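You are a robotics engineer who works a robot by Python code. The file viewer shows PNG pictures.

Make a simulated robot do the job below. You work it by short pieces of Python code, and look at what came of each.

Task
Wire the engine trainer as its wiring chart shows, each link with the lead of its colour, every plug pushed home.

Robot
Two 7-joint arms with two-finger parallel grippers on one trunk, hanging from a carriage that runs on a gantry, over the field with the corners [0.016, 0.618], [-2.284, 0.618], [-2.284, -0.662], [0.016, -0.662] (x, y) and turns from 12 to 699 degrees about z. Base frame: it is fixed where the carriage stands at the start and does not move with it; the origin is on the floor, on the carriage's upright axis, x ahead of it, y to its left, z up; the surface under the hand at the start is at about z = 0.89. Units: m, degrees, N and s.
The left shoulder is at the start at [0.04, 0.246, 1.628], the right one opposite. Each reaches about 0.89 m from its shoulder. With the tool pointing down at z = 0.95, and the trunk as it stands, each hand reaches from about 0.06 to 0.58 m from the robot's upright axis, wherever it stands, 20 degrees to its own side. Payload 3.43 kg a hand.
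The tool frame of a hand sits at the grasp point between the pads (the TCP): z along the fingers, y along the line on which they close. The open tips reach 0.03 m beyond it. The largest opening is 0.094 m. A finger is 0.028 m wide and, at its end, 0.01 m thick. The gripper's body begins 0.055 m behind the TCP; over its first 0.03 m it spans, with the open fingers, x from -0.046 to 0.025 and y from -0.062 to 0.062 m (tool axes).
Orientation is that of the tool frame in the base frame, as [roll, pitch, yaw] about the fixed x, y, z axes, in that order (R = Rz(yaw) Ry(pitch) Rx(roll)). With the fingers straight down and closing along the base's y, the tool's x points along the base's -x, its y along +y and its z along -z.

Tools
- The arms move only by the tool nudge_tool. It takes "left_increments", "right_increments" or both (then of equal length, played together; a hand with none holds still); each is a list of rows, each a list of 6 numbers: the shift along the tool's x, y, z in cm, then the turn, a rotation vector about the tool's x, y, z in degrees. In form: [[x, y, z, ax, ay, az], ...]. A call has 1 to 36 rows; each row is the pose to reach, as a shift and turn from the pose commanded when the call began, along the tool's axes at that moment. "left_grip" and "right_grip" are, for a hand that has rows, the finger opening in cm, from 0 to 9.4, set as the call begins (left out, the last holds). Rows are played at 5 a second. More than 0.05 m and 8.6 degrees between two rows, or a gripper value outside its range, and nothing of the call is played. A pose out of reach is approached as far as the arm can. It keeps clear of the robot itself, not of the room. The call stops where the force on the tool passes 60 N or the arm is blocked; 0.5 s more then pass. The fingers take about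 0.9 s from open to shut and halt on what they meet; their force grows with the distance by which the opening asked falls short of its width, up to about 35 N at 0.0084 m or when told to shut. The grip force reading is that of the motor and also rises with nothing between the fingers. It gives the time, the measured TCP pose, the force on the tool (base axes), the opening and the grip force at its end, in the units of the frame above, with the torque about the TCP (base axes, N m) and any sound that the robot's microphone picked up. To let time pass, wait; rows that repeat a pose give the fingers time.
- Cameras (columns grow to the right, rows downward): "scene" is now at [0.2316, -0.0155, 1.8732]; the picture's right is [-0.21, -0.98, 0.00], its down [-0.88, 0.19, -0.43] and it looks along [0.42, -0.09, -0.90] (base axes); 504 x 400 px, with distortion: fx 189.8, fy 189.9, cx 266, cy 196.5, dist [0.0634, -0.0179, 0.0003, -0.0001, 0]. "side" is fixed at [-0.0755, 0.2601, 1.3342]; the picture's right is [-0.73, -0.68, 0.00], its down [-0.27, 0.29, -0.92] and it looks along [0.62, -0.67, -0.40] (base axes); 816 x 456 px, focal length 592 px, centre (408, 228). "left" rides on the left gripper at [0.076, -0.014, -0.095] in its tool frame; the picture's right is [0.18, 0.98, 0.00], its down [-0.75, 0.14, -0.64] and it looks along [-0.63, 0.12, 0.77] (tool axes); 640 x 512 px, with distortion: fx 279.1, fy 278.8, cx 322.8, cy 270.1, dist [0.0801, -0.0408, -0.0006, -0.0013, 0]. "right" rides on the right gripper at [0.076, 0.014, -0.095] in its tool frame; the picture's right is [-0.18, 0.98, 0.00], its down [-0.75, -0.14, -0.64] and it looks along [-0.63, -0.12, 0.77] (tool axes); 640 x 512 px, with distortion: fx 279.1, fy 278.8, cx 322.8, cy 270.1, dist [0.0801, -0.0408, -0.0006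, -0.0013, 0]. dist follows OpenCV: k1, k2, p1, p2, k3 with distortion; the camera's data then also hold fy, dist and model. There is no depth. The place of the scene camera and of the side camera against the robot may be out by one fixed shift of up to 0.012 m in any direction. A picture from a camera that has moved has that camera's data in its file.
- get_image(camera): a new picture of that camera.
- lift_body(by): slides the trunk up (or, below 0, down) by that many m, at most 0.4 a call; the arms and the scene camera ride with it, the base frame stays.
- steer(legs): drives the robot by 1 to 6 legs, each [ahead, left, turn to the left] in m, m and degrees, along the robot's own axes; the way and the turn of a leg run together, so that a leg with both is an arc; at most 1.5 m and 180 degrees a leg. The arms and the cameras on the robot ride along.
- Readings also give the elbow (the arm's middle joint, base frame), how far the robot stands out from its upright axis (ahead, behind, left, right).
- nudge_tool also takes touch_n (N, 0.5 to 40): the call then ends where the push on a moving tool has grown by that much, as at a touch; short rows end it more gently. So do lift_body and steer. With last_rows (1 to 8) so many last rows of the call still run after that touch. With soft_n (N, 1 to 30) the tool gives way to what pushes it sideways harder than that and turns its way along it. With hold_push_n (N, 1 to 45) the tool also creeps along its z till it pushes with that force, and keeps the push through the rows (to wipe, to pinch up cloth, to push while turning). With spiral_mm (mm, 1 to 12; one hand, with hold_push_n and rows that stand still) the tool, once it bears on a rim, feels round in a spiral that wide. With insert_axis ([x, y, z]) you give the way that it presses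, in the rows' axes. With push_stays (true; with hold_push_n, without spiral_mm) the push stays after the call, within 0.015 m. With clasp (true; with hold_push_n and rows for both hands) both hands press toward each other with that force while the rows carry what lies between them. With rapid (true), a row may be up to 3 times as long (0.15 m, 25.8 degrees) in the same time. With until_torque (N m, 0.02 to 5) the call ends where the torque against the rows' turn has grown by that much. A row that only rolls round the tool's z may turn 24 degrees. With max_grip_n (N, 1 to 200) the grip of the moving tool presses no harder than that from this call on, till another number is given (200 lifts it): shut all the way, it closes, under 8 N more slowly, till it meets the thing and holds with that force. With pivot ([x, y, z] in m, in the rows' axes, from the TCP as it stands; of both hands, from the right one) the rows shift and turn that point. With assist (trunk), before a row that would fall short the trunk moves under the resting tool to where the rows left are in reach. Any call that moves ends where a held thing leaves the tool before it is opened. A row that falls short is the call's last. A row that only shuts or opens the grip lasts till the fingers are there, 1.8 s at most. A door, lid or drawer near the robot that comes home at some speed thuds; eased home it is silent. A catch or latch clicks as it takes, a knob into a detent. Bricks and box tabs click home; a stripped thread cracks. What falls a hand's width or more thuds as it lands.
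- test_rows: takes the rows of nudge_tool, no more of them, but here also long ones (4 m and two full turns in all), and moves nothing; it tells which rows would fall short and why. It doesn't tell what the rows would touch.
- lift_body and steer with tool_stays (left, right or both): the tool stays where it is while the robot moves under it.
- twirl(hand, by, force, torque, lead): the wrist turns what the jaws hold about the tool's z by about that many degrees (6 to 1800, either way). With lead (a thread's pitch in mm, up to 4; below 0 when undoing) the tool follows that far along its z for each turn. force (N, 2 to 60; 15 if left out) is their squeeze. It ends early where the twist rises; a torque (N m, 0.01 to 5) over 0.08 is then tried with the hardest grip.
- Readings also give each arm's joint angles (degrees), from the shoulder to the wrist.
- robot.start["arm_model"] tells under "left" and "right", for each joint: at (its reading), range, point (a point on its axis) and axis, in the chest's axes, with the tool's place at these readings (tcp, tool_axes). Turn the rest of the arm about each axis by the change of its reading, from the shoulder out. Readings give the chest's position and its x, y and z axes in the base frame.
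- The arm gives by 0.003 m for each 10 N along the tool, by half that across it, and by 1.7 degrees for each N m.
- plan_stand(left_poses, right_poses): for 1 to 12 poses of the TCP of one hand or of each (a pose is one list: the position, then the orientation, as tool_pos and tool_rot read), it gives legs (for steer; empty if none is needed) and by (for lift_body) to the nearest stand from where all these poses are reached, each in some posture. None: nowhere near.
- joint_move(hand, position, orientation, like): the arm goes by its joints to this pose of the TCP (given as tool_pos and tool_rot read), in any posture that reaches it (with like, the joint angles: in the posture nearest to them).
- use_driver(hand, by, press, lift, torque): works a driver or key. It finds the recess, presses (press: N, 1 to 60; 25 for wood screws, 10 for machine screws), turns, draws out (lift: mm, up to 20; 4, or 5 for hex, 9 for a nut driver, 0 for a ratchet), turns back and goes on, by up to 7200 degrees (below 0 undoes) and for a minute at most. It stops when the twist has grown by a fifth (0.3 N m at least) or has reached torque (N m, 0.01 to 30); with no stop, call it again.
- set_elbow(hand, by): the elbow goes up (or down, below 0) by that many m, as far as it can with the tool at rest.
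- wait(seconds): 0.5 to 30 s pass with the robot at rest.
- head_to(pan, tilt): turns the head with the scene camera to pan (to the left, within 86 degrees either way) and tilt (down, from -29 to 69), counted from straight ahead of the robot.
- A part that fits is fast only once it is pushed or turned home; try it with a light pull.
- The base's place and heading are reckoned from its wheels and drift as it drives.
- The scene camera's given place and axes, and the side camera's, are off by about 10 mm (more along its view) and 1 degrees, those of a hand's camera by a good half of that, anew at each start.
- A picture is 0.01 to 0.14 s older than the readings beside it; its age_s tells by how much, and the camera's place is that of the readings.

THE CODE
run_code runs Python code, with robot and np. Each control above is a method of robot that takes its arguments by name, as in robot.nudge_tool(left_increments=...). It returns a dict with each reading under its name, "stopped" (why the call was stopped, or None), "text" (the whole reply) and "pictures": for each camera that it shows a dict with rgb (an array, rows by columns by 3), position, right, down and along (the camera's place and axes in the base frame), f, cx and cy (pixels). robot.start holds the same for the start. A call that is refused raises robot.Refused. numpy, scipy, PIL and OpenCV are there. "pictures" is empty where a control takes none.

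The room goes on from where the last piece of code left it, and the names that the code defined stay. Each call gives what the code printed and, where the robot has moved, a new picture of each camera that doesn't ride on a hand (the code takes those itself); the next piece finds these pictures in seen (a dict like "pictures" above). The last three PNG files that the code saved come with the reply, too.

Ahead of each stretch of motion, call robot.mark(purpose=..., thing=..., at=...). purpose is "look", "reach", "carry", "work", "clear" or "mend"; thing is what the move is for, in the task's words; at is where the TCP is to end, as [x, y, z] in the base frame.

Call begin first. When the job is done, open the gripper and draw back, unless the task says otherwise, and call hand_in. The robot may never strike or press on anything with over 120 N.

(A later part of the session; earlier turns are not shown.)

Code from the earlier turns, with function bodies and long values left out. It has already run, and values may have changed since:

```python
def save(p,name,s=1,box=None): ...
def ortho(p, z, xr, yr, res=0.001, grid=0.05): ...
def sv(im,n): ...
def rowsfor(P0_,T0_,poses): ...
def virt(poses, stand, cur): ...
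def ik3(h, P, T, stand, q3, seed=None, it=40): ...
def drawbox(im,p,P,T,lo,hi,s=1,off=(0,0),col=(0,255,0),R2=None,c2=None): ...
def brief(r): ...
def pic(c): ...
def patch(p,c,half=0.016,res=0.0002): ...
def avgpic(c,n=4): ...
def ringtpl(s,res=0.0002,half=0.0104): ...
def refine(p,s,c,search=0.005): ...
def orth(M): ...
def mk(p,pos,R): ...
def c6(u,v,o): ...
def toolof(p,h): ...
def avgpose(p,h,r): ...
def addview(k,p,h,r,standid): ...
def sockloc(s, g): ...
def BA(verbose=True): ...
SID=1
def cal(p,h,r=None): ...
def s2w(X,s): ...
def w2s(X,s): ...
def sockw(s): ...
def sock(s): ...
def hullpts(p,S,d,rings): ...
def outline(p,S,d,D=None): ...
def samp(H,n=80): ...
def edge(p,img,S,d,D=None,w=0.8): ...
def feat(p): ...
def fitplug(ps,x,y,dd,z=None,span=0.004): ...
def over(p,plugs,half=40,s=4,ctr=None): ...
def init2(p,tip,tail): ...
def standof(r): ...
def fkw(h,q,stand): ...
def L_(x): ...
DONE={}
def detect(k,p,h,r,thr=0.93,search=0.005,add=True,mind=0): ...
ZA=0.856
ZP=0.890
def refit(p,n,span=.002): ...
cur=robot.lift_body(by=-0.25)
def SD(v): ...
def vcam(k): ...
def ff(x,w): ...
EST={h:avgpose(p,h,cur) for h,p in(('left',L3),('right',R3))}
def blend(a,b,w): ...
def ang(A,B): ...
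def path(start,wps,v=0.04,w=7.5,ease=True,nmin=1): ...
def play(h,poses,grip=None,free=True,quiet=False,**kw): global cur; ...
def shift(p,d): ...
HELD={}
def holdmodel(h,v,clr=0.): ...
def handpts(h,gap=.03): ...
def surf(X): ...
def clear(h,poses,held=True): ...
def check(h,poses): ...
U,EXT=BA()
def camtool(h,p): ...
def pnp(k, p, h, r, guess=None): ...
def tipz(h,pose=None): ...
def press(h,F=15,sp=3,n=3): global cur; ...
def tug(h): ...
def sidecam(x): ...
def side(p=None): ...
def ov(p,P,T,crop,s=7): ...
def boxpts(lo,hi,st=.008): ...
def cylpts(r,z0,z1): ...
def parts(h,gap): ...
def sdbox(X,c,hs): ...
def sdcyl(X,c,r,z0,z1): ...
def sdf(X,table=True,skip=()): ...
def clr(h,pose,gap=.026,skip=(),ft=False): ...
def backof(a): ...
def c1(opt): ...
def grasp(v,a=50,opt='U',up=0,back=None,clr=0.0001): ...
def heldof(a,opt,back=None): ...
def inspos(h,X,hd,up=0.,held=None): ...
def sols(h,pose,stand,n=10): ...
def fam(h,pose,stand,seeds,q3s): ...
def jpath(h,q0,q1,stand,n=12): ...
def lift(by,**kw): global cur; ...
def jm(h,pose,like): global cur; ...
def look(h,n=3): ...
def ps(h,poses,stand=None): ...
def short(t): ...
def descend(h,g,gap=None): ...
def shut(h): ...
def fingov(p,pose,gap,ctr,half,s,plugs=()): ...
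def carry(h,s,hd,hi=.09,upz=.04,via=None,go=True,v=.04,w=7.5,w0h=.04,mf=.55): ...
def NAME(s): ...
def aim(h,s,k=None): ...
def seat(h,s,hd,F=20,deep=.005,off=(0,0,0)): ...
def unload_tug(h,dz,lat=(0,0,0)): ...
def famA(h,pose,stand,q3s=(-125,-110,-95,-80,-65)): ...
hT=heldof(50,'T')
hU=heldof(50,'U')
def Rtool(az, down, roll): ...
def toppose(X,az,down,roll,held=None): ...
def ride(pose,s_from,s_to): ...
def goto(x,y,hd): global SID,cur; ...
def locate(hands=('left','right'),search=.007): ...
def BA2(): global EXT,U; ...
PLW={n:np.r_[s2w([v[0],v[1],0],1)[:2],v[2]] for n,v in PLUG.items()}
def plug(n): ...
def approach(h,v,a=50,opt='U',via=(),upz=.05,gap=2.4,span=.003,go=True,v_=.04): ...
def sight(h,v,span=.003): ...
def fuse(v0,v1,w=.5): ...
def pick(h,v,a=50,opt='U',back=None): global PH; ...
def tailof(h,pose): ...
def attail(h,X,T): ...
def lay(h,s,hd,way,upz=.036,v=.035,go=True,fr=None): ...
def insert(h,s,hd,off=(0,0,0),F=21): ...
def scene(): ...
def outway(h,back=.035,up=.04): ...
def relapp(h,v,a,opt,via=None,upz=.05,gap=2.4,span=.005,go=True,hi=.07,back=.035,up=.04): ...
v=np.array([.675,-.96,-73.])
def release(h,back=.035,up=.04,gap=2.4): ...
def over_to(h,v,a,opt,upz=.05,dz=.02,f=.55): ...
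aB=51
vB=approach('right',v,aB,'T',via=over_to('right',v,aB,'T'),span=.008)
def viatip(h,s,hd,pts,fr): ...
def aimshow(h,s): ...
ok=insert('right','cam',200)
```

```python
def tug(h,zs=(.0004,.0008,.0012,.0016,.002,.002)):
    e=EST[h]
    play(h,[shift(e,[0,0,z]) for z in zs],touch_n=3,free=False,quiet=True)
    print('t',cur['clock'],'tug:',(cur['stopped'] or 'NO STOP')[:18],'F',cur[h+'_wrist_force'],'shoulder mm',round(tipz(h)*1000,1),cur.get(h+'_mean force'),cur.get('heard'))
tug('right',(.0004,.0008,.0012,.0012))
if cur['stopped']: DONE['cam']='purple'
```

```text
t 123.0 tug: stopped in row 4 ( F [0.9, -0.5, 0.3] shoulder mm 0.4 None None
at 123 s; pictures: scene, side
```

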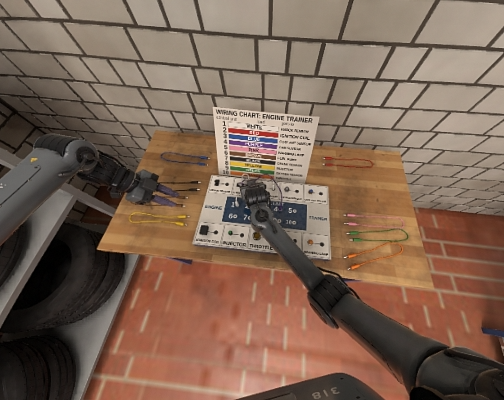

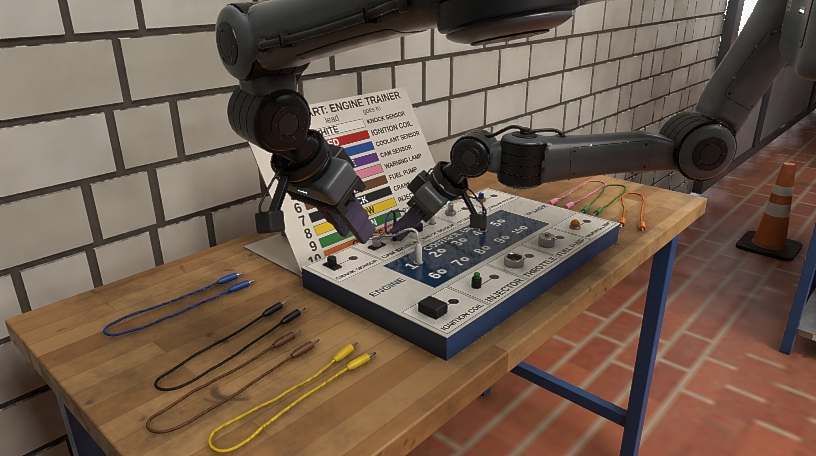

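```python
release('right',back=.04,up=.05)
WHAT='pink lead, first plug'
v=plug('pink1'); pre=grasp(v,50,'U',.05)
via=[(np.array([.55,-.62,1.05]),blend(EST['right'],pre,.35)[1]),(np.array([.555,-.85,1.01]),blend(EST['right'],pre,.85)[1])]
vA=approach('right',v,via=via)
save(side(),'s.png',4,(300,110,560,310))
```

```text
t 125.3 right n 7 stop: None err mm [ 0.2 -0.9 -0.4] deg 0.1 F [-0.8, -0.3, -0.6] gap 0.0237 0.1 q [18, -2, -38, 93, 42, -70, -7] []
14 OK way [50 96 68] grasp [87, 46, 18]
t 130.1 right n 14 stop: None err mm [-0.5 -0.5  0.7] deg 0.4 F [-0.2, 0.4, 0.4] gap 0.0237 0.0 q [30, 62, -48, 58, -67, 38, -2] []
plug [ 0.5598 -0.8986 92.41  ] shift [ 1.2 -1.5  0.2]
at 130 s; pictures: scene, side, o1.png, s.png
```

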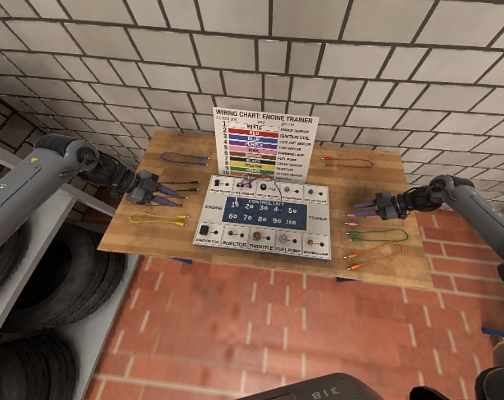

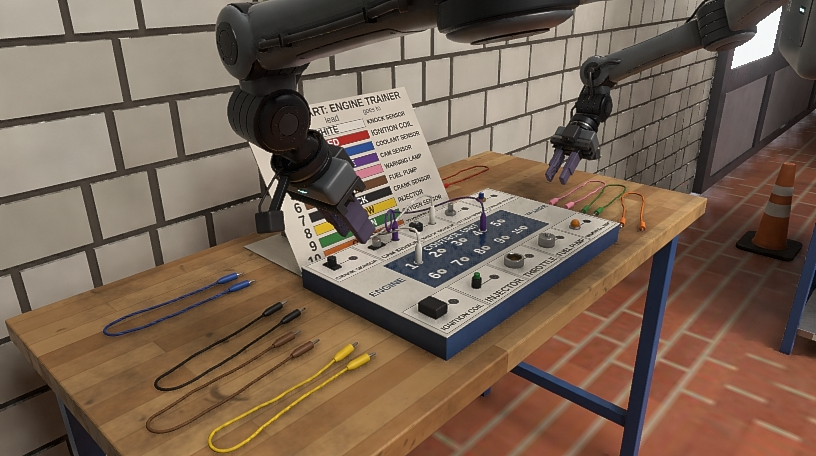

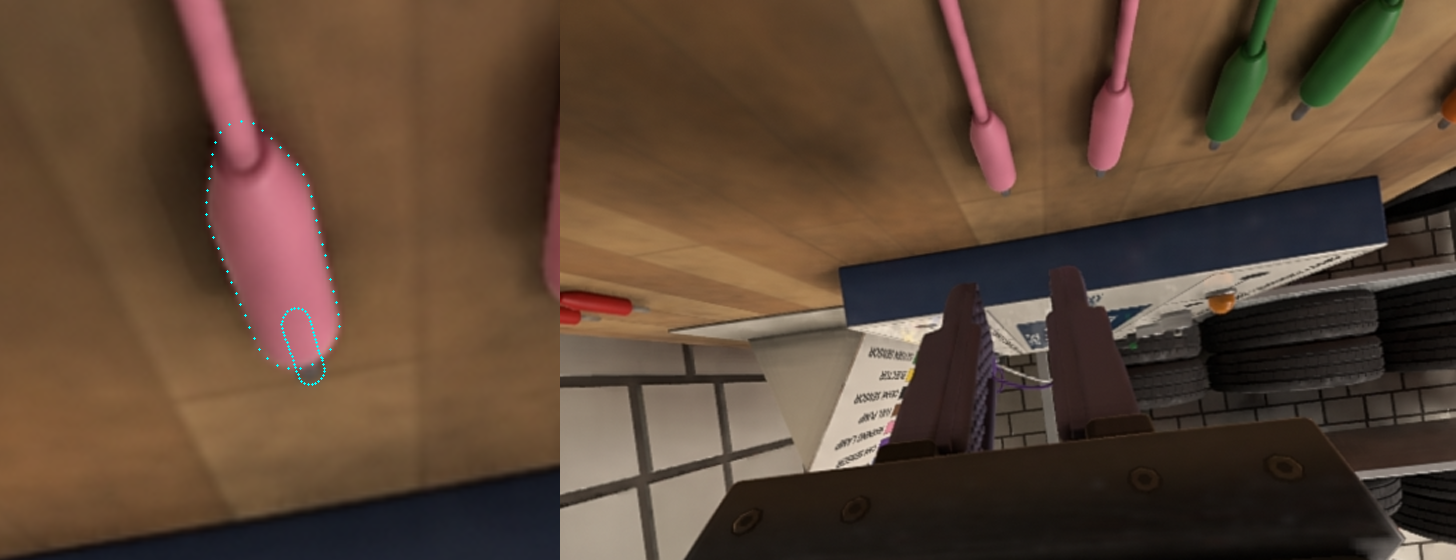

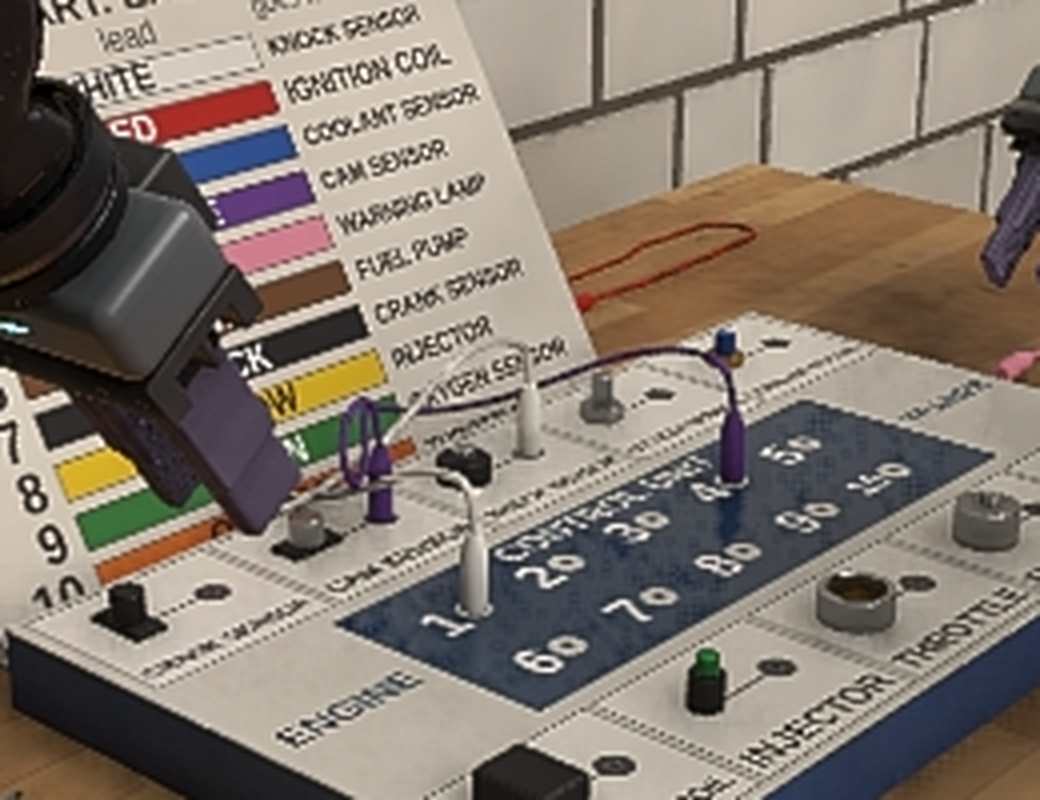

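```python
def hoist(h,tail,az,down,roll,out,v=.035):
    e=EST[h]; top=toppose(tail,az,down,roll,HELD[h])
    w0=(e[0]+np.array(out)*.4+[0,0,.05],blend(e,top,.05)[1]); w1=blend(e,top,.5); w1=(w1[0]+out,w1[1])
    poses=path(e,[w0,w1,top],v=v); t=check(h,poses); cl=np.min([clr(h,p,.01) for p in poses],0); print(len(poses),short(t),cl)
    if t.startswith('every') and cl.min()>3:
        robot.mark(purpose='carry',thing=WHAT.split(',')[0]+', lifted so its other plug hangs free',at=L_(top[0])); play(h,poses); return True
def plan_view(xr=(0.3,0.9),yr=(-1.2,-0.6),z=None,res=.0008):
    return ortho(scene(),z or ZA,xr,yr,res)
vA=fuse(v,vA)
if pick('right',vA) and hoist('right',(.625,-1.0,1.275),45,20,75,[0,-.02,0]):
    if lay('right','5',195,[(.62,-.985,1.205),(.595,-.90,1.105),(.565,-.79,1.01)],fr=[.15,.42,.72]):
        p=aimshow('right','5'); sv(plan_view(),'o2.png')
```

```text
t 133.2 right n 7 stop: stopped in row 7 (right hand): the force on the tool changed by as much as was asked; the commanded pose now lies on the row's line, as far along as the tool got err mm [-1.2  0.8  1.2] deg 0.1 F [0.1, -0.9, 0.6] gap 0.0237 0.0 q [37, 55, -59, 42, -67, 42, -10] []
t 134.1 right n 1 stop: None err mm [-0.6  0.3  0.4] deg 0.1 F [-0.4, -0.2, -1.1] gap 0.0099 34.9 q [37, 55, -59, 42, -67, 42, -10] []
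dz 0.6 held True
14 OK [89 59 32]
t 137.3 right n 14 stop: None err mm [0.3 1.2 0.8] deg 0.2 F [0.1, 0.2, -0.1] gap 0.0099 35.0 q [15, 123, -57, 109, 32, 26, 26] []
16 OK hand clear [ 39  71 166] pin clear [311, 314, 319, 287, 252, 219, 188, 156, 127, 102, 79, 61, 45, 32, 24, 21]
t 141.2 right n 16 stop: None err mm [ 0.6 -0.8 -0.7] deg 0.2 F [0.6, 0.7, 0.1] gap 0.0099 35.5 q [14, 46, -50, 117, -10, -66, -106] []
x [('2', [1.5, -1.3]), ('3', [1.3, -1.3]), ('7', [1.5, -1.1]), ('8', [1.3, -1.1]), ('9', [1.1, -1.2]), ('oxy', [1.1, -1.7]), ('cool', [1.0, -1.8])]
pnp shift mm [-0.89  0.67 -0.43] deg [-0.   -0.05  0.15] rms px 0.03
tip - socket mm [-0.7 -0.5 21.1] lean deg 0.1
at 141 s; pictures: scene, side, o1.png, r.png, o2.png
```

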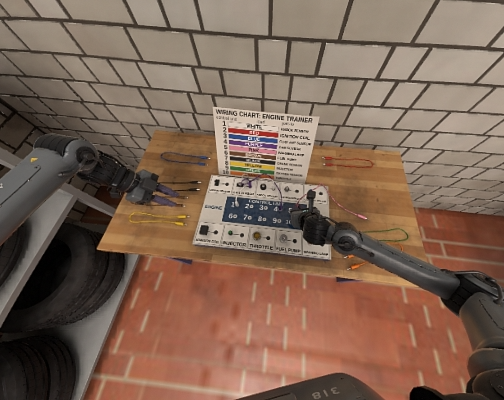

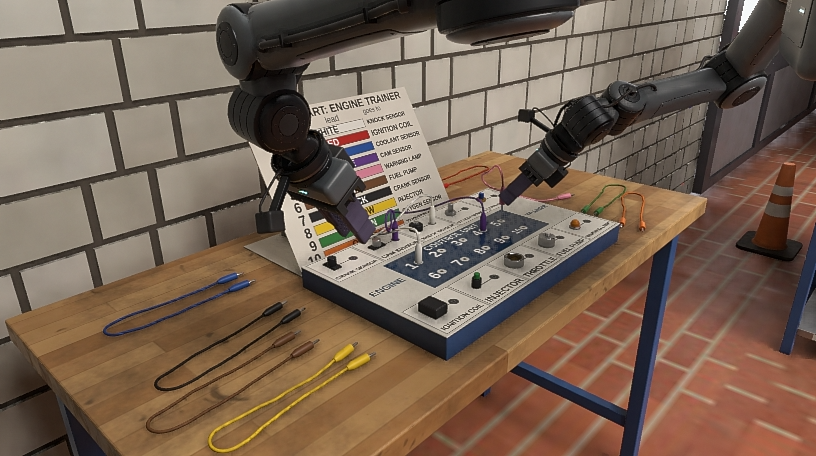

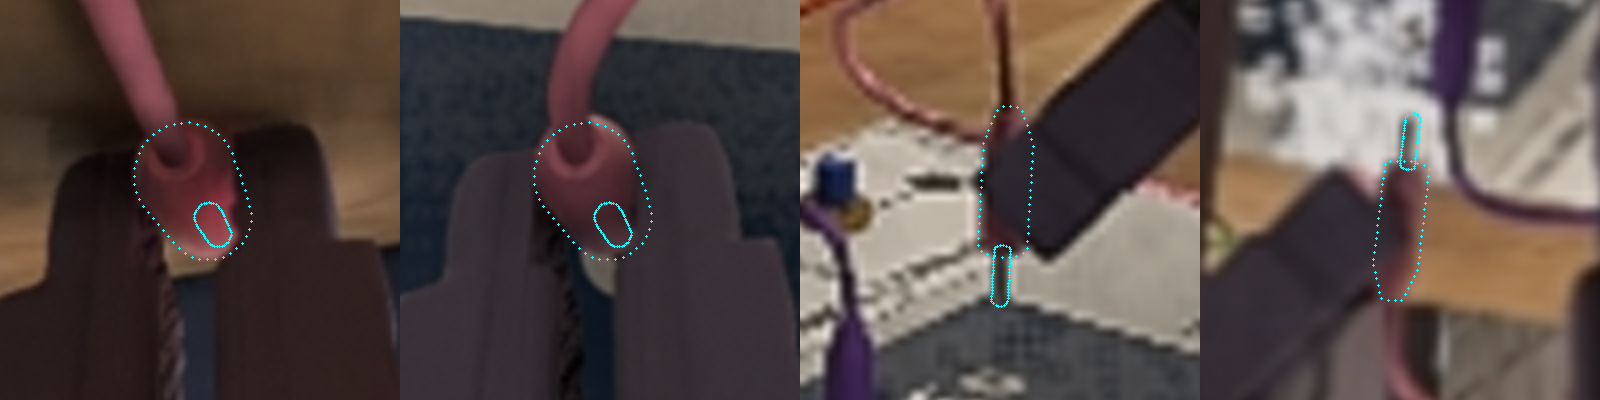

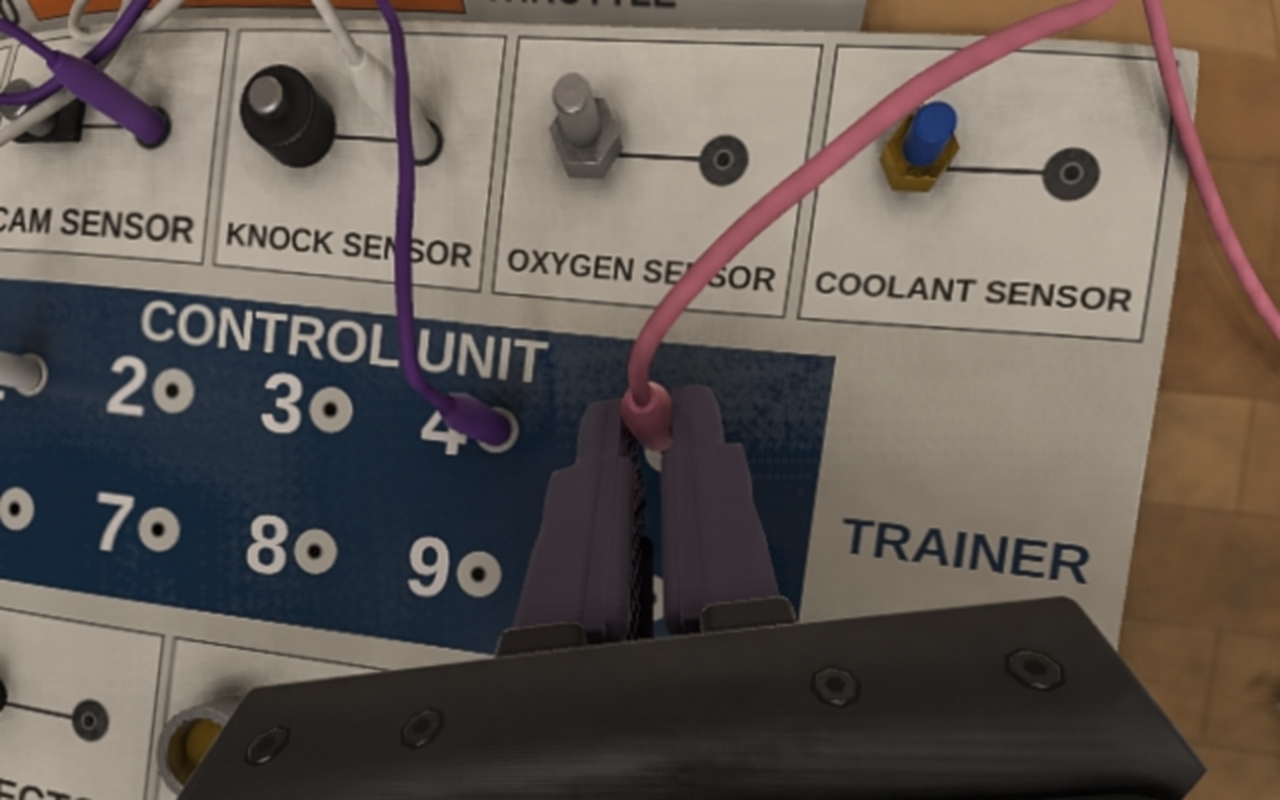

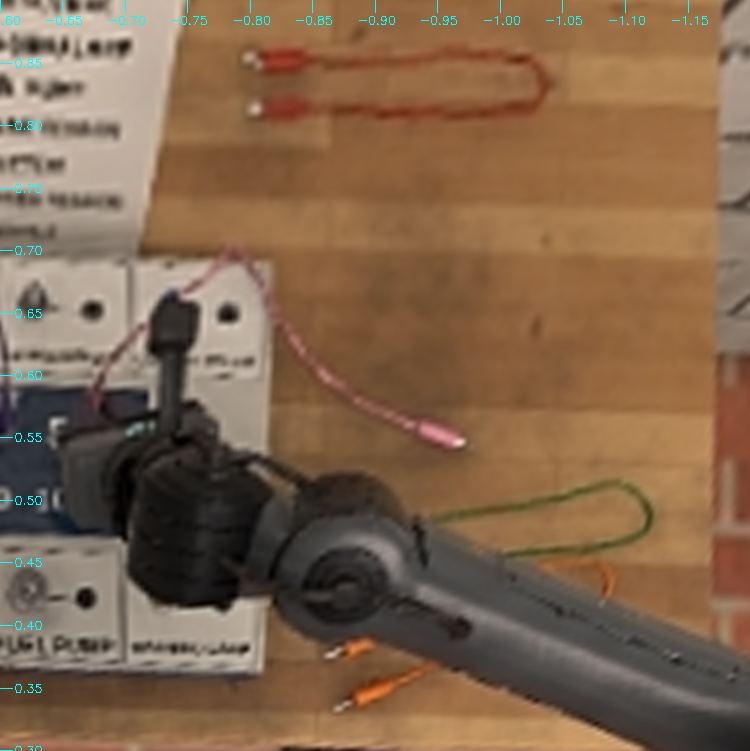

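```python
ok=insert('right','5',195); print(ok)
cS=side(); im=plan_view((0.4,0.75),(-1.1,-0.75),res=.0005); sv(im,'o2.png')
v=np.array([.553,-.972,-110.])
ow=outway('right')
for a in(46,51):
    g=grasp(v,a,'T'); pre=grasp(v,a,'T',.05); m=blend(ow[1],pre,.55); m=(np.r_[m[0][:2],1.0],m[1])
    tg=inspos('right',sock('warn'),200,0,heldof(a,'T'))
    print(a,clr('right',g),short(check('right',ow+[m,pre,g,shift(g,[0,0,.05]),shift(blend(g,tg,.5),[0,0,.08]),shift(tg,[0,0,.04]),tg])))
    for dz in(0,.06,.12): print('   ',dz,fam('right',g,np.array(standof(cur))+[0,0,dz,0],[[25,25,0,65,0,-95,-50]],(-60,-45,-30,-15,0))[:2])
```

```text
t 142.7 right n 4 stop: None err mm [ 1.5 -0.6 -0.3] deg 0.1 F [-0.4, -0.5, 0.3] gap 0.0099 35.1 q [16, 46, -55, 114, -5, -64, -108] []
t 147.2 press: stopped in row 3 (right hand): it sank and bears again, or is held from two sides; the commanded pose is now the measured one F [1.2, -0.2, -1.0] tq [0.0, -0.09, -0.02] gap 0.0099 shoulder mm -1.1 {'left_mean force': [-0.04, 0.04, 0.02], 'right_mean force': [-2.08, -1.06, 7.02], 'the right tool went since the first touch': [-0.0008, 0.0, -0.0075], 'heard': 'snap', 'stopped in row 3 (right hand)': 'it sank and bears again, or is held from two sides; the commanded pose is now the measured one'}
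x [('2', [1.5, -1.0]), ('3', [1.4, -1.0]), ('7', [1.5, -0.9]), ('8', [1.4, -0.9]), ('9', [1.3, -1.0]), ('oxy', [1.2, -1.2]), ('cool', [1.2, -1.1])]
pnp shift mm [-1.34  1.06 -0.07] deg [-0.   -0.06  0.05] rms px 0.04
seated: shoulder - socket mm [ 0.6  0.2 -0.8] in tool y -0.02
t 148.5 tug: stopped in row 4 ( F [1.6, 0.5, -0.6] shoulder mm -1.1 None None
True
46 [73, 36, 117] right row 4, 6, 7, 8, 9 (row 4: joint 6 at its end (1 is at the shoulder); short by 0.094 m and 38.0 degre
    0 (np.float64(3.8252231950238667), array([  20.8539,   28.8819,  -30.    ,   65.9223,   15.941 , -111.1748,  -59.2223]))
    0.06 (np.float64(14.548298704936514), array([  23.6867,   23.1953,  -30.    ,   50.7716,   12.7363, -100.4517,  -55.0164]))
    0.12 (np.float64(12.142407989864187), array([ 36.3104,  11.3778, -30.    ,  14.1424,  17.1386, -79.476 , -57.8602]))
51 [69, 27, 106] right row 4, 5, 6, 7, 8, 9 (row 4: joint 6 at its end (1 is at the shoulder); short by 0.118 m and 47.0 degre
    0 (np.float64(2.5618683517215004), array([  22.7988,   27.6754,  -30.    ,   62.2127,    3.5979, -112.4381,  -48.3413]))
    0.06 (np.float64(13.767103155278349), array([  27.3962,   22.2976,  -30.    ,   44.6141,   -8.8548, -101.2329,  -35.4256]))
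    0.12 (-99, array([0., 0., 0., 0., 0., 0., 0.]))
at 148 s; pictures: scene, side, o2.png
```

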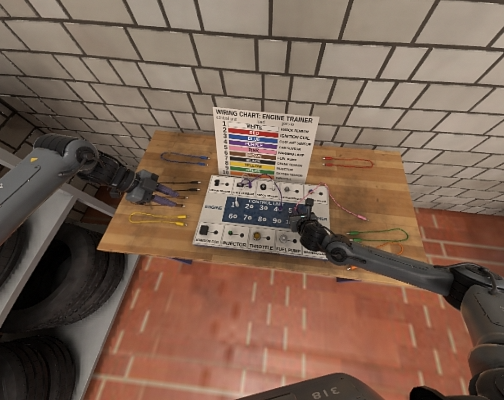

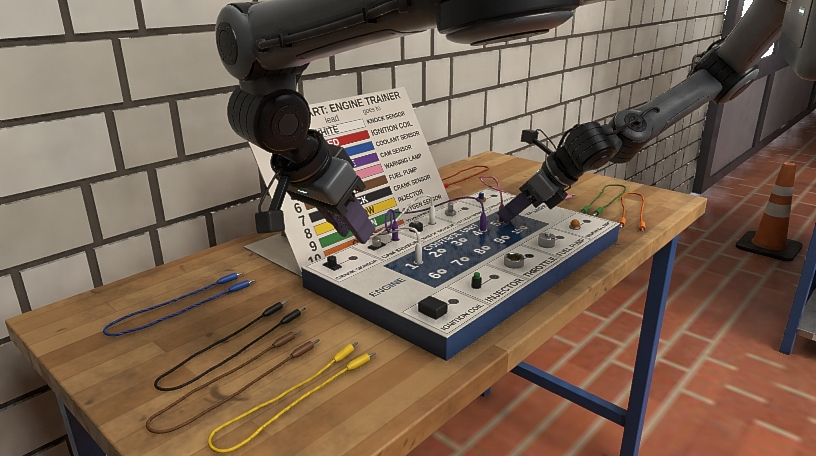

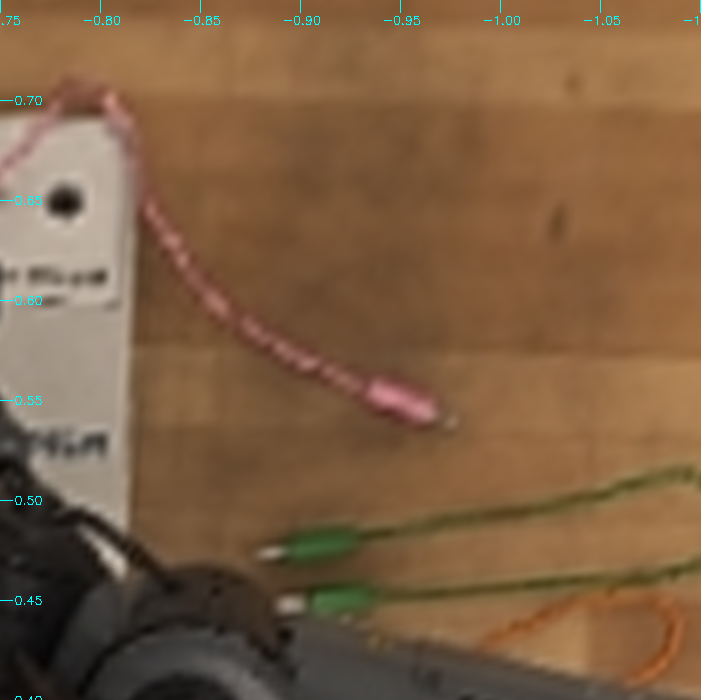

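```python
def vcheck(h,poses,stand):
    # as if the robot had first moved to this stand with the arm riding along
    return check(h,virt(poses,stand,cur))
v=np.array([.549,-.972,-108.]); s0=standof(cur); a=50
for stand in[(s0[0],s0[1],s0[2]+.07,s0[3]),(s0[0],s0[1],s0[2]+.10,s0[3]),(.011,-.55,1.46,17),(.011,-.62,1.45,0),(.011,-.55,1.43,5),(.011,-.55,1.47,12)]:
    o2=[ride(p,s0,stand) for p in ow]
    g=grasp(v,a,'T'); pre=grasp(v,a,'T',.05); m=blend(o2[1],pre,.55); m=(np.r_[m[0][:2],1.03],m[1])
    tg=inspos('right',sock('warn'),200,0,heldof(a,'T'))
    print(np.round(stand,2),short(vcheck('right',o2+[m,pre,g,shift(g,[0,0,.05]),shift(blend(g,tg,.5),[0,0,.08]),shift(tg,[0,0,.04]),tg],stand)))
    print('      ',int(fam('right',g,stand,[[25,25,0,65,0,-95,-50]],(-60,-45,-30,-15,0))[0]),[int(famA('right',p,stand,(-125,-105,-85,-65,-45))[0]) for p in(tg,grasp((.37,-.89,110)),inspos('right',sock('10'),195,0,hU),grasp(plug('green1')),inspos('right',sock('oxy'),195,0,hU),grasp((.66,-1.04,-85),50,'T'),inspos('right',sock('9'),195,0,hT))])
```

```text
[ 0.01 -0.62  1.46 17.2 ] right row 8 (row 8: the arm would meet the robot's body; short by 0.07 m and 38.0 degree
       15 [28, 49, 38, 42, 58, 24, 44]
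[ 0.01 -0.62  1.49 17.2 ] right row 8 (row 8: the arm would meet the robot's body; short by 0.059 m and 31.0 degre
       -99 [34, 48, 44, 42, 62, -99, 50]
[ 0.01 -0.55  1.46 17.  ] right row 8, 9 (row 8: the arm would meet the robot's body; short by 0.075 m and 40.0 degre
       19 [28, 42, 34, 37, 54, 16, 38]
[ 0.01 -0.62  1.45  0.  ] right row 5, 8 (row 5: the arm is stretched; short by 0.018 m and 0.0 degree
       -99 [31, 37, 46, 22, 44, -99, 45]
[ 0.01 -0.55  1.43  5.  ] right row 8, 9 (row 8: the arm would meet the robot's body; short by 0.058 m and 29.0 degre
       22 [26, 34, 35, 22, 59, -99, 39]
[ 0.01 -0.55  1.47 12.  ] OK
       -99 [31, 42, 39, -99, 60, -99, 42]
at 148 s; pictures: scene, side
```

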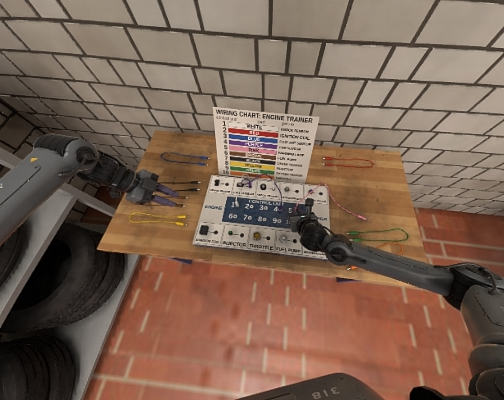

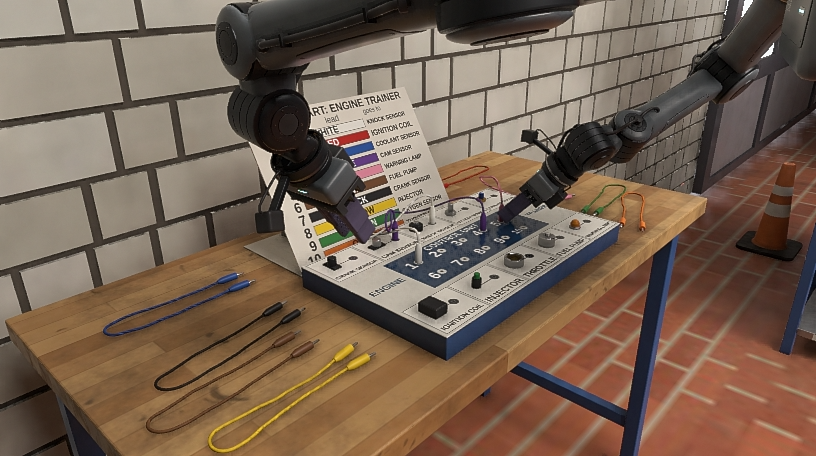

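```python
for dz in(.07,.085):
  stand=(s0[0],s0[1],s0[2]+dz,s0[3]); o2=[ride(p,s0,stand) for p in ow]
  g=grasp(v,a,'T'); pre=grasp(v,a,'T',.05); m=blend(o2[1],pre,.55); m=(np.r_[m[0][:2],1.03],m[1])
  for hd in(180,215,230,245):
    tg=inspos('right',sock('warn'),hd,0,heldof(a,'T'))
    print(dz,hd,clr('right',tg),short(vcheck('right',o2+[m,pre,g,shift(g,[0,0,.05]),shift(blend(g,tg,.5),[0,0,.07]),shift(tg,[0,0,.036]),tg],stand)))
```

```text
0.07 180 [2, 65, 93] right row 8, 9 (row 8: joint 3 at its end (1 is at the shoulder); short by 0.022 m and 58.0 degre
0.07 215 [2, 62, 86] right row 8, 9 (row 8: the arm would meet the robot's body; short by 0.071 m and 37.0 degre
0.07 230 [2, 63, 85] right row 8, 9 (row 8: the arm would meet the robot's body; short by 0.062 m and 31.0 degre
0.07 245 [2, 65, 85] right row 8, 9 (row 8: the arm would meet the robot's body; short by 0.037 m and 19.0 degre
0.085 180 [2, 65, 93] right row 8, 9 (row 8: joint 3 at its end (1 is at the shoulder); short by 0.027 m and 73.0 degre
0.085 215 [2, 62, 86] right row 8 (row 8: the arm would meet the robot's body; short by 0.075 m and 40.0 degre
0.085 230 [2, 63, 85] right row 8, 9 (row 8: the arm would meet the robot's body; short by 0.069 m and 36.0 degre
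0.085 245 [2, 65, 85] right row 8, 9 (row 8: the arm would meet the robot's body; short by 0.046 m and 22.0 degre
at 148 s; pictures: scene, side
```

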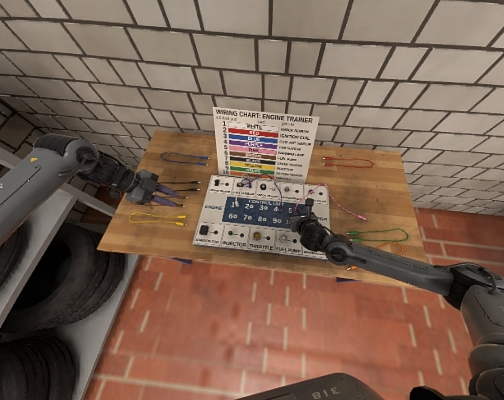

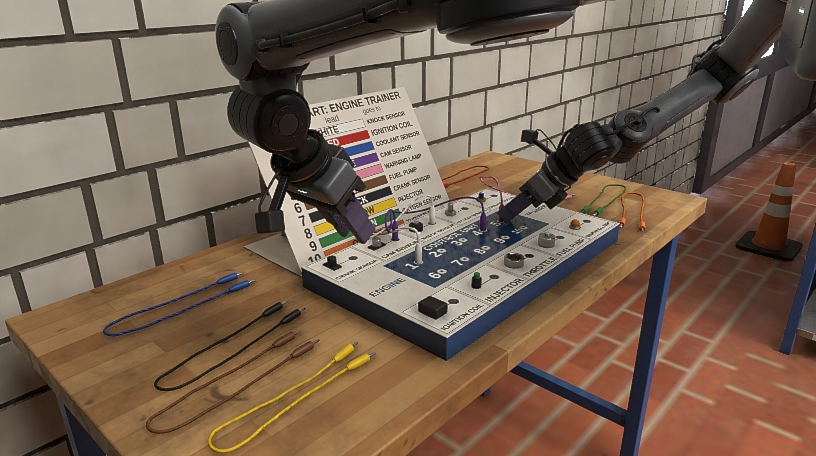

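```python
stand=(s0[0],s0[1],s0[2]+.07,s0[3]); o2=[ride(p,s0,stand) for p in ow]; hB=heldof(a,'T')
m=blend(o2[1],pre,.55); m=(np.r_[m[0][:2],1.03],m[1]); base=o2+[m,pre,g,shift(g,[0,0,.05])]
for hd in(200,225,250):
    tg=inspos('right',sock('warn'),hd,0,hB)
    print(hd,[(np.round(x[0]).astype(int).tolist(),int(x[1])) for x in [ik3('right',*tg,stand,q3,[20,40,0,110,-20,-50,60]) for q3 in(-30,-60,-90)]])
    for lab,mids in(('turn far',[inspos('right',[.52,-.9,ZP],252,.07,hB),inspos('right',[.5,-.85,ZP],hd,.07,hB)]),('turn far2',[inspos('right',[.55,-.95,ZP],252,.05,hB),inspos('right',[.55,-.95,ZP],280,.05,hB),inspos('right',[.45,-.85,ZP],270,.05,hB)]),('yaw first',[grasp((.55,-.92,-60),50,'T',.07),inspos('right',[.48,-.85,ZP],290,.07,hB)])):
        print('   ',lab,short(vcheck('right',base+mids+[shift(tg,[0,0,.036]),tg],stand)))
for back in(.08,.14):
    st2=(stand[0]-back,*stand[1:]); tg=inspos('right',sock('warn'),200,0,hB); up_=shift(blend(g,tg,.1),[0,0,.08]); u2=ride(up_,stand,st2)
    print(back,short(check('right',virt(base+[up_],stand,cur)+virt([shift(blend(u2,tg,.6),[0,0,.05]),shift(tg,[0,0,.036]),tg],st2,cur))))
```

```text
200 [([-31, 44, -30, 117, 19, -38, 35], 27), ([-10, 58, -60, 116, 31, -41, 49], 27), ([14, 62, -90, 116, 38, -45, 58], 28)]
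    turn far right row 8, 9, 10 (row 8: the arm would meet the robot's body; short by 0.065 m and 53.0 degre
    turn far2 right row 8, 9, 10, 11 (row 8: joint 6 at its end (1 is at the shoulder); short by 0.004 m and 8.0 degree
    yaw first right row 8, 9, 10 (row 8: joint 6 at its end (1 is at the shoulder); short by 0.012 m and 18.0 degre
225 [([-27, 58, -30, 114, -2, -22, 41], 29), ([-5, 68, -60, 114, 10, -23, 50], 30), ([19, 71, -90, 114, 18, -24, 55], 30)]
    turn far right row 8, 9, 10 (row 8: the arm would meet the robot's body; short by 0.051 m and 26.0 degre
    turn far2 right row 8, 9, 10, 11 (row 8: joint 6 at its end (1 is at the shoulder); short by 0.004 m and 8.0 degree
    yaw first right row 8, 9, 10 (row 8: joint 6 at its end (1 is at the shoulder); short by 0.012 m and 18.0 degre
250 [([-18, 63, -30, 107, -22, -6, 32], 36), ([3, 71, -60, 108, -9, -4, 40], 36), ([28, 73, -90, 108, -1, -4, 45], 36)]
    turn far right row 8, 9, 10 (row 8: the arm would meet the robot's body; short by 0.033 m and 1.0 degree
    turn far2 right row 8, 9, 10, 11 (row 8: joint 6 at its end (1 is at the shoulder); short by 0.004 m and 8.0 degree
    yaw first right row 8, 9, 10 (row 8: joint 6 at its end (1 is at the shoulder); short by 0.012 m and 18.0 degre
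0.08 right row 9 (row 9: the arm would meet the robot's body; short by 0.051 m and 34.0 degre
0.14 OK
at 148 s; pictures: scene, side
```

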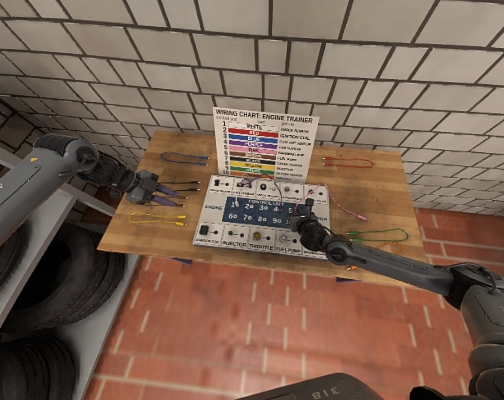

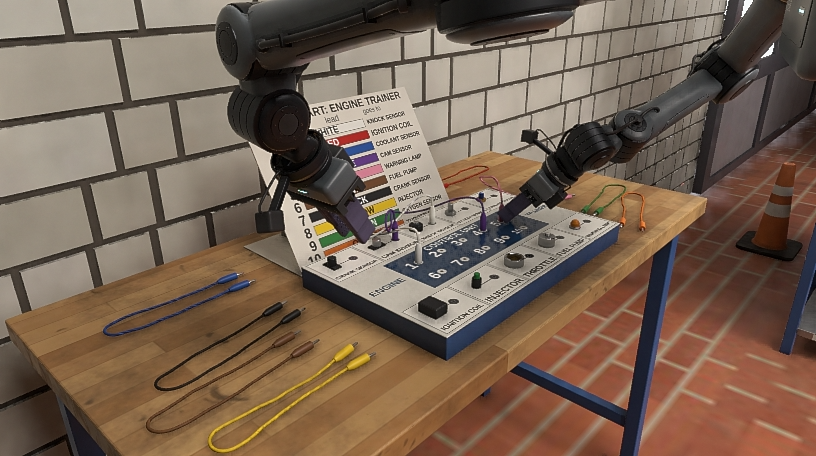

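```python
release('right')
WHAT='pink lead, second plug'
robot.mark(purpose='reach',thing=WHAT,at=L_(grasp(v,50,'T')[0]))
lift(.07)
aB=50
vB=approach('right',v,aB,'T',via=over_to('right',v,aB,'T',dz=-.02),span=.008)
```

```text
t 150.8 right n 7 stop: None err mm [-0.   0.2  1.4] deg 0.1 F [0.6, 1.0, 0.7] gap 0.0236 0.1 q [16, 53, -60, 128, 8, -72, -113] []
t 152.2 lift None [0.0118, -0.6228, 1.4623]
17 OK way [ 50  65 153] grasp [70, 28, 107]
t 156.1 right n 17 stop: None err mm [1.7 0.5 0.2] deg 0.4 F [0.6, 0.2, -0.3] gap 0.0236 0.1 q [24, 28, -38, 59, 21, -109, -62] []
plug [   0.5492   -0.9751 -110.1916] shift [ 0.2 -3.1 -2.2]
at 156 s; pictures: scene, side, o1.png
```

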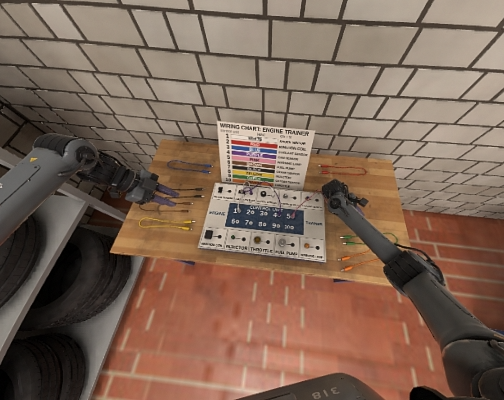

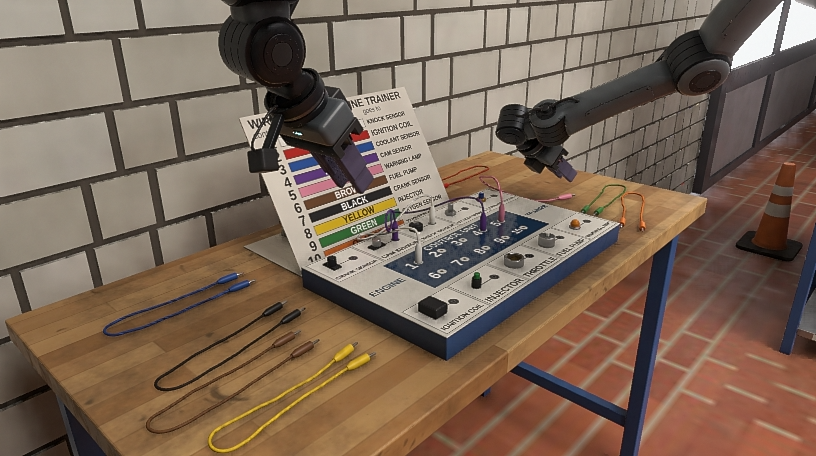

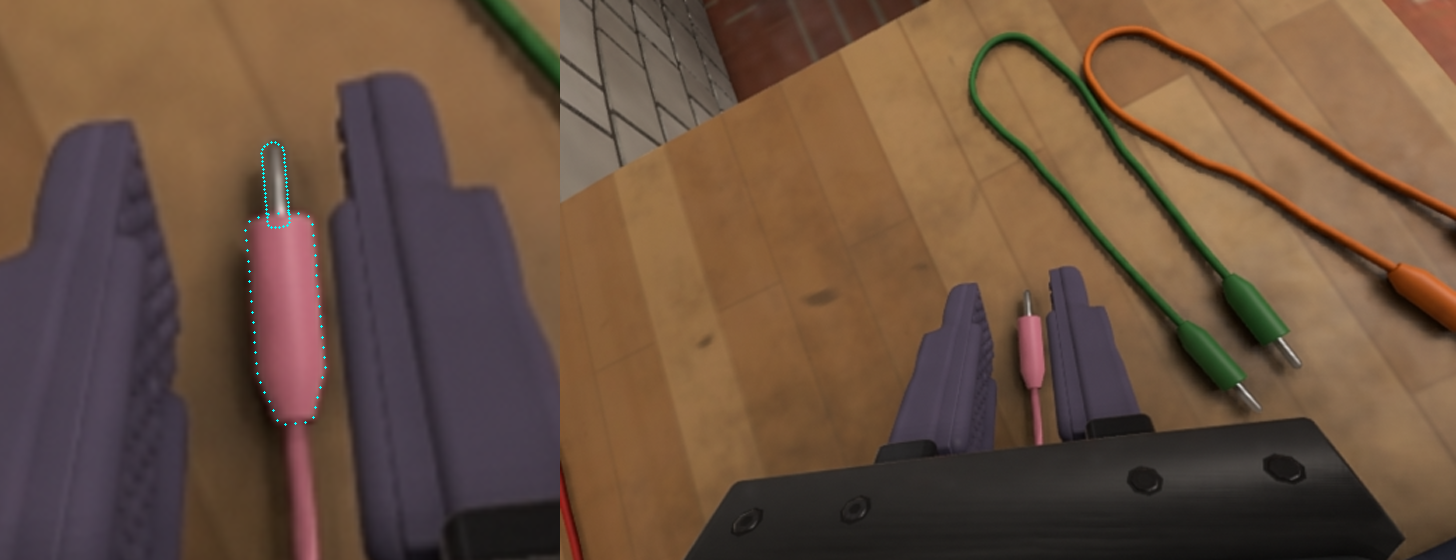

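```python
c=look('right')
def setplug(n,v): PLW[n]=np.r_[s2w([v[0],v[1],0],SID)[:2],v[2]+np.degrees(U[('s',SID)][2])]
for n in('green0','green1'):
    v1=fitplug(c,*plug(n)); print(n,v1,v1-plug(n)); setplug(n,v1)
im=plan_view((0.3,0.5),(-1.0,-0.8),res=.0004)
cS=side(); sv(np.hstack([im,ortho(c,ZA,(0.3,0.5),(-1.0,-0.8),.0004),ortho(cS,ZA,(0.3,0.5),(-1.0,-0.8),.0004)]),'o2.png')
if pick('right',vB,aB,'T'):
    for hd in(200,225): carry('right','warn',hd,hi=.07,upz=.036,go=False)
    stand=standof(cur); e=EST['right']; up_=shift(blend(e,inspos('right',sock('warn'),225,0),.1),[0,0,.06]); print(short(check('right',[up_])))
    q0=ik3('right',*up_,stand,cur['right_joint angles'][2],cur['right_joint angles'])[0]
    for hd,q3 in((225,-70),(205,-70)):
        tg=inspos('right',sock('warn'),hd,.05); q1=ik3('right',*tg,stand,q3,[20,40,0,110,-20,-50,60])[0]; print(np.round(q0),np.round(q1))
        for p in jpath('right',q0,q1,stand,8): print('   ',p[0]+p[1]@HELD['right'][0],clr('right',p,.01,ft=True))
```

```text
green0 [ 0.4527 -0.9145 95.4051] [ 0.0004 -0.0012 -0.0492]
green1 [  0.4782  -0.9037 100.6771] [ 0.0006 -0.0009 -0.4625]
t 159.3 right n 7 stop: stopped in row 7 (right hand): the force on the tool changed by as much as was asked; the commanded pose now lies on the row's line, as far along as the tool got err mm [ 1.3 -0.4  0.9] deg 0.2 F [0.5, 0.6, -0.4] gap 0.0236 0.0 q [27, 21, -35, 43, 19, -99, -59] []
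t 160.0 right n 1 stop: None err mm [ 0.6 -0.3  0.1] deg 0.1 F [-0.6, 0.2, -0.1] gap 0.0102 34.5 q [27, 21, -35, 43, 19, -99, -59] []
dz 0.3 held True
16 right row 12 (row 12: the arm would meet the robot's body; short by 0.01 m and 4.0 degrees hand clear [ 31  45 118] pin clear [19, 42, 55, 67, 77, 84, 90, 90, 76, 64, 53, 44, 38, 32, 25, 21]
15 right row 11, 12, 13, 14, 15, 16 (row 11: the arm would meet the robot's body; short by 0.009 m and 4.0 degree hand clear [ 36  45 116] pin clear [19, 42, 56, 68, 78, 86, 90, 85, 70, 57, 47, 39, 32, 25, 21]
OK
[  19.   30.  -35.   70.   37. -112.  -71.] [  5.  76. -70. 123.  11. -27.  55.]
    [ 0.5342 -0.9565  0.9149] [62, 80, 178]
    [ 0.5824 -0.9781  0.9287] [72, 96, 187]
    [ 0.6179 -0.9728  0.9416] [83, 104, 189]
    [ 0.6324 -0.945   0.9479] [92, 99, 171]
    [ 0.6193 -0.9026  0.9459] [85, 94, 148]
    [ 0.5759 -0.8554  0.9386] [58, 90, 129]
    [ 0.5038 -0.8117  0.9334] [41, 88, 107]
    [ 0.4094 -0.7774  0.9395] [46, 111, 126]
[  19.   30.  -35.   70.   37. -112.  -71.] [  0.  69. -70. 125.  28. -44.  54.]
    [ 0.5342 -0.9565  0.9149] [62, 80, 178]
    [ 0.5645 -0.9684  0.9212] [65, 87, 180]
    [ 0.5843 -0.961   0.9268] [70, 88, 172]
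    [ 0.5886 -0.937   0.9291] [75, 81, 153]
    [ 0.5733 -0.9011  0.9281] [72, 81, 129]
    [ 0.5371 -0.8592  0.9262] [49, 76, 101]
    [ 0.481  -0.8166  0.9282] [36, 84, 87]
    [ 0.4094 -0.7774  0.9395] [41, 111, 126]
at 160 s; pictures: scene, side, o2.png
```

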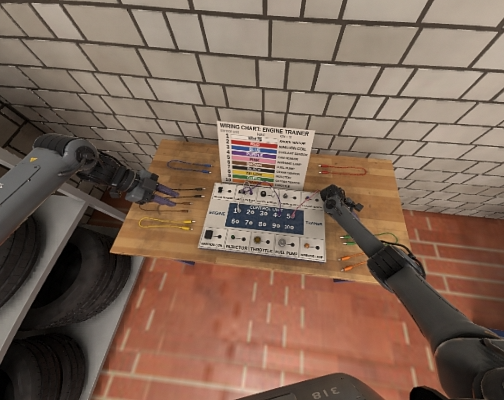

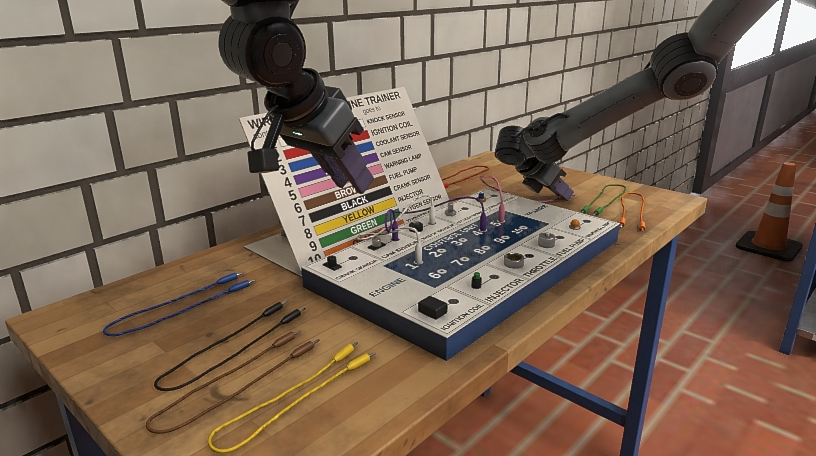

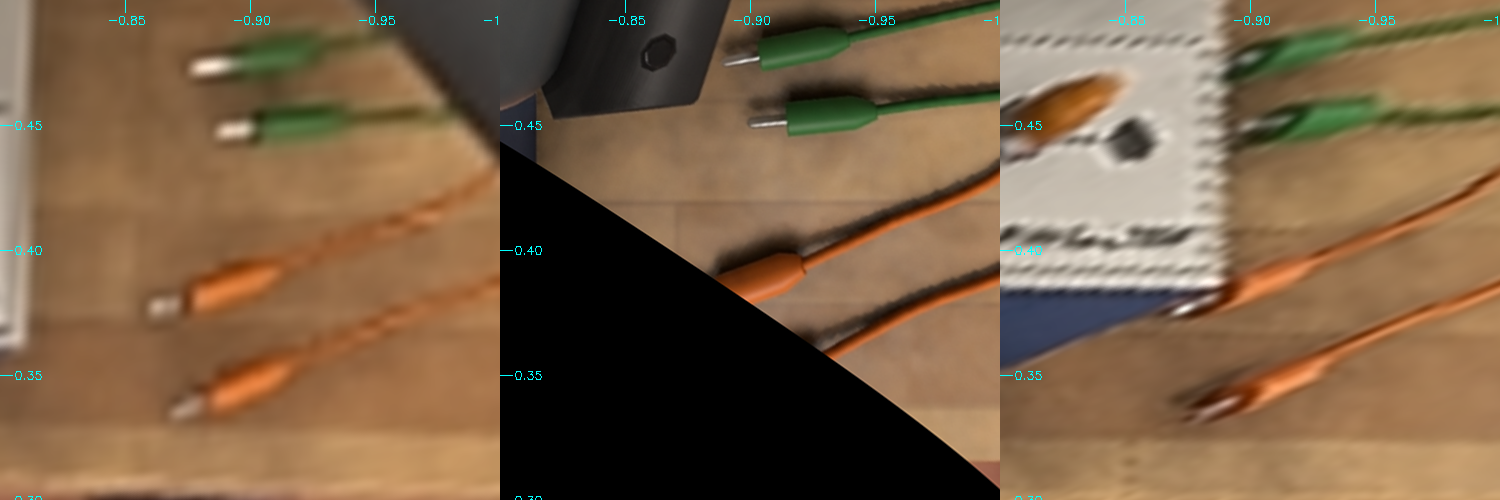

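```python
def findcarry(h,s,hds,opts,upz=.036):
    for hd in hds:
        for o in opts:
            X=sock(s); X[2]=ZP; tg=inspos(h,X,hd,upz); e=EST[h]
            w0=blend(e,tg,.07); w0=(e[0]+[0,0,.04],w0[1]); m=(blend(e,tg,o[0])[0]+np.array(o[2]),blend(e,tg,o[1])[1])
            poses=path(e,[w0,m,tg],v=.04,w=7.5); t=check(h,poses+[inspos(h,X,hd,0)]); print(hd,o,short(t))
            if t.startswith('every'): return hd,[m]
    return None,None
hd,via=findcarry('right','warn',(195,185,205),[(.55,.55,(0,0,.07)),(.4,.6,(0.04,0,.06)),(.7,.5,(0,0,.06)),(.5,.55,(0.05,0.02,.05))])
if hd and carry('right','warn',hd,via=via,upz=.036): p=aimshow('right','warn')
```

```text
195 (0.55, 0.55, (0, 0, 0.07)) right row 12 (row 12: the arm would meet the robot's body; short by 0.006 m and 3.0 degree
195 (0.4, 0.6, (0.04, 0, 0.06)) right row 13 (row 13: the arm would meet the robot's body; short by 0.029 m and 6.0 degree
195 (0.7, 0.5, (0, 0, 0.06)) right row 6, 7, 8, 9, 10 (row 6: the arm would meet the robot's body; short by 0.007 m and 1.0 degree
195 (0.5, 0.55, (0.05, 0.02, 0.05)) right row 13 (row 13: the arm would meet the robot's body; short by 0.006 m and 2.0 degree
185 (0.55, 0.55, (0, 0, 0.07)) right row 13 (row 13: the arm would meet the robot's body; short by 0.012 m and 5.0 degree
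185 (0.4, 0.6, (0.04, 0, 0.06)) OK
16 OK hand clear [ 27  45 112] pin clear [20, 42, 50, 57, 62, 66, 68, 70, 69, 68, 61, 44, 29, 24, 22, 21]
t 164.4 right n 16 stop: None err mm [-0.6  1.4  0.6] deg 0.3 F [1.0, 1.1, -0.4] gap 0.0102 35.0 q [-42, -10, 0, 124, 12, -41, -8] []
x [('fuel', [1.0, 0.0]), ('warn', [1.0, 0.0])]
pnp shift mm [-1.1   0.43  0.24] deg [ 0.04  0.   -0.12] rms px 0.01
tip - socket mm [-1.1  0.8 22.1] lean deg 0.1
at 165 s; pictures: scene, side, o1.png, r.png
```

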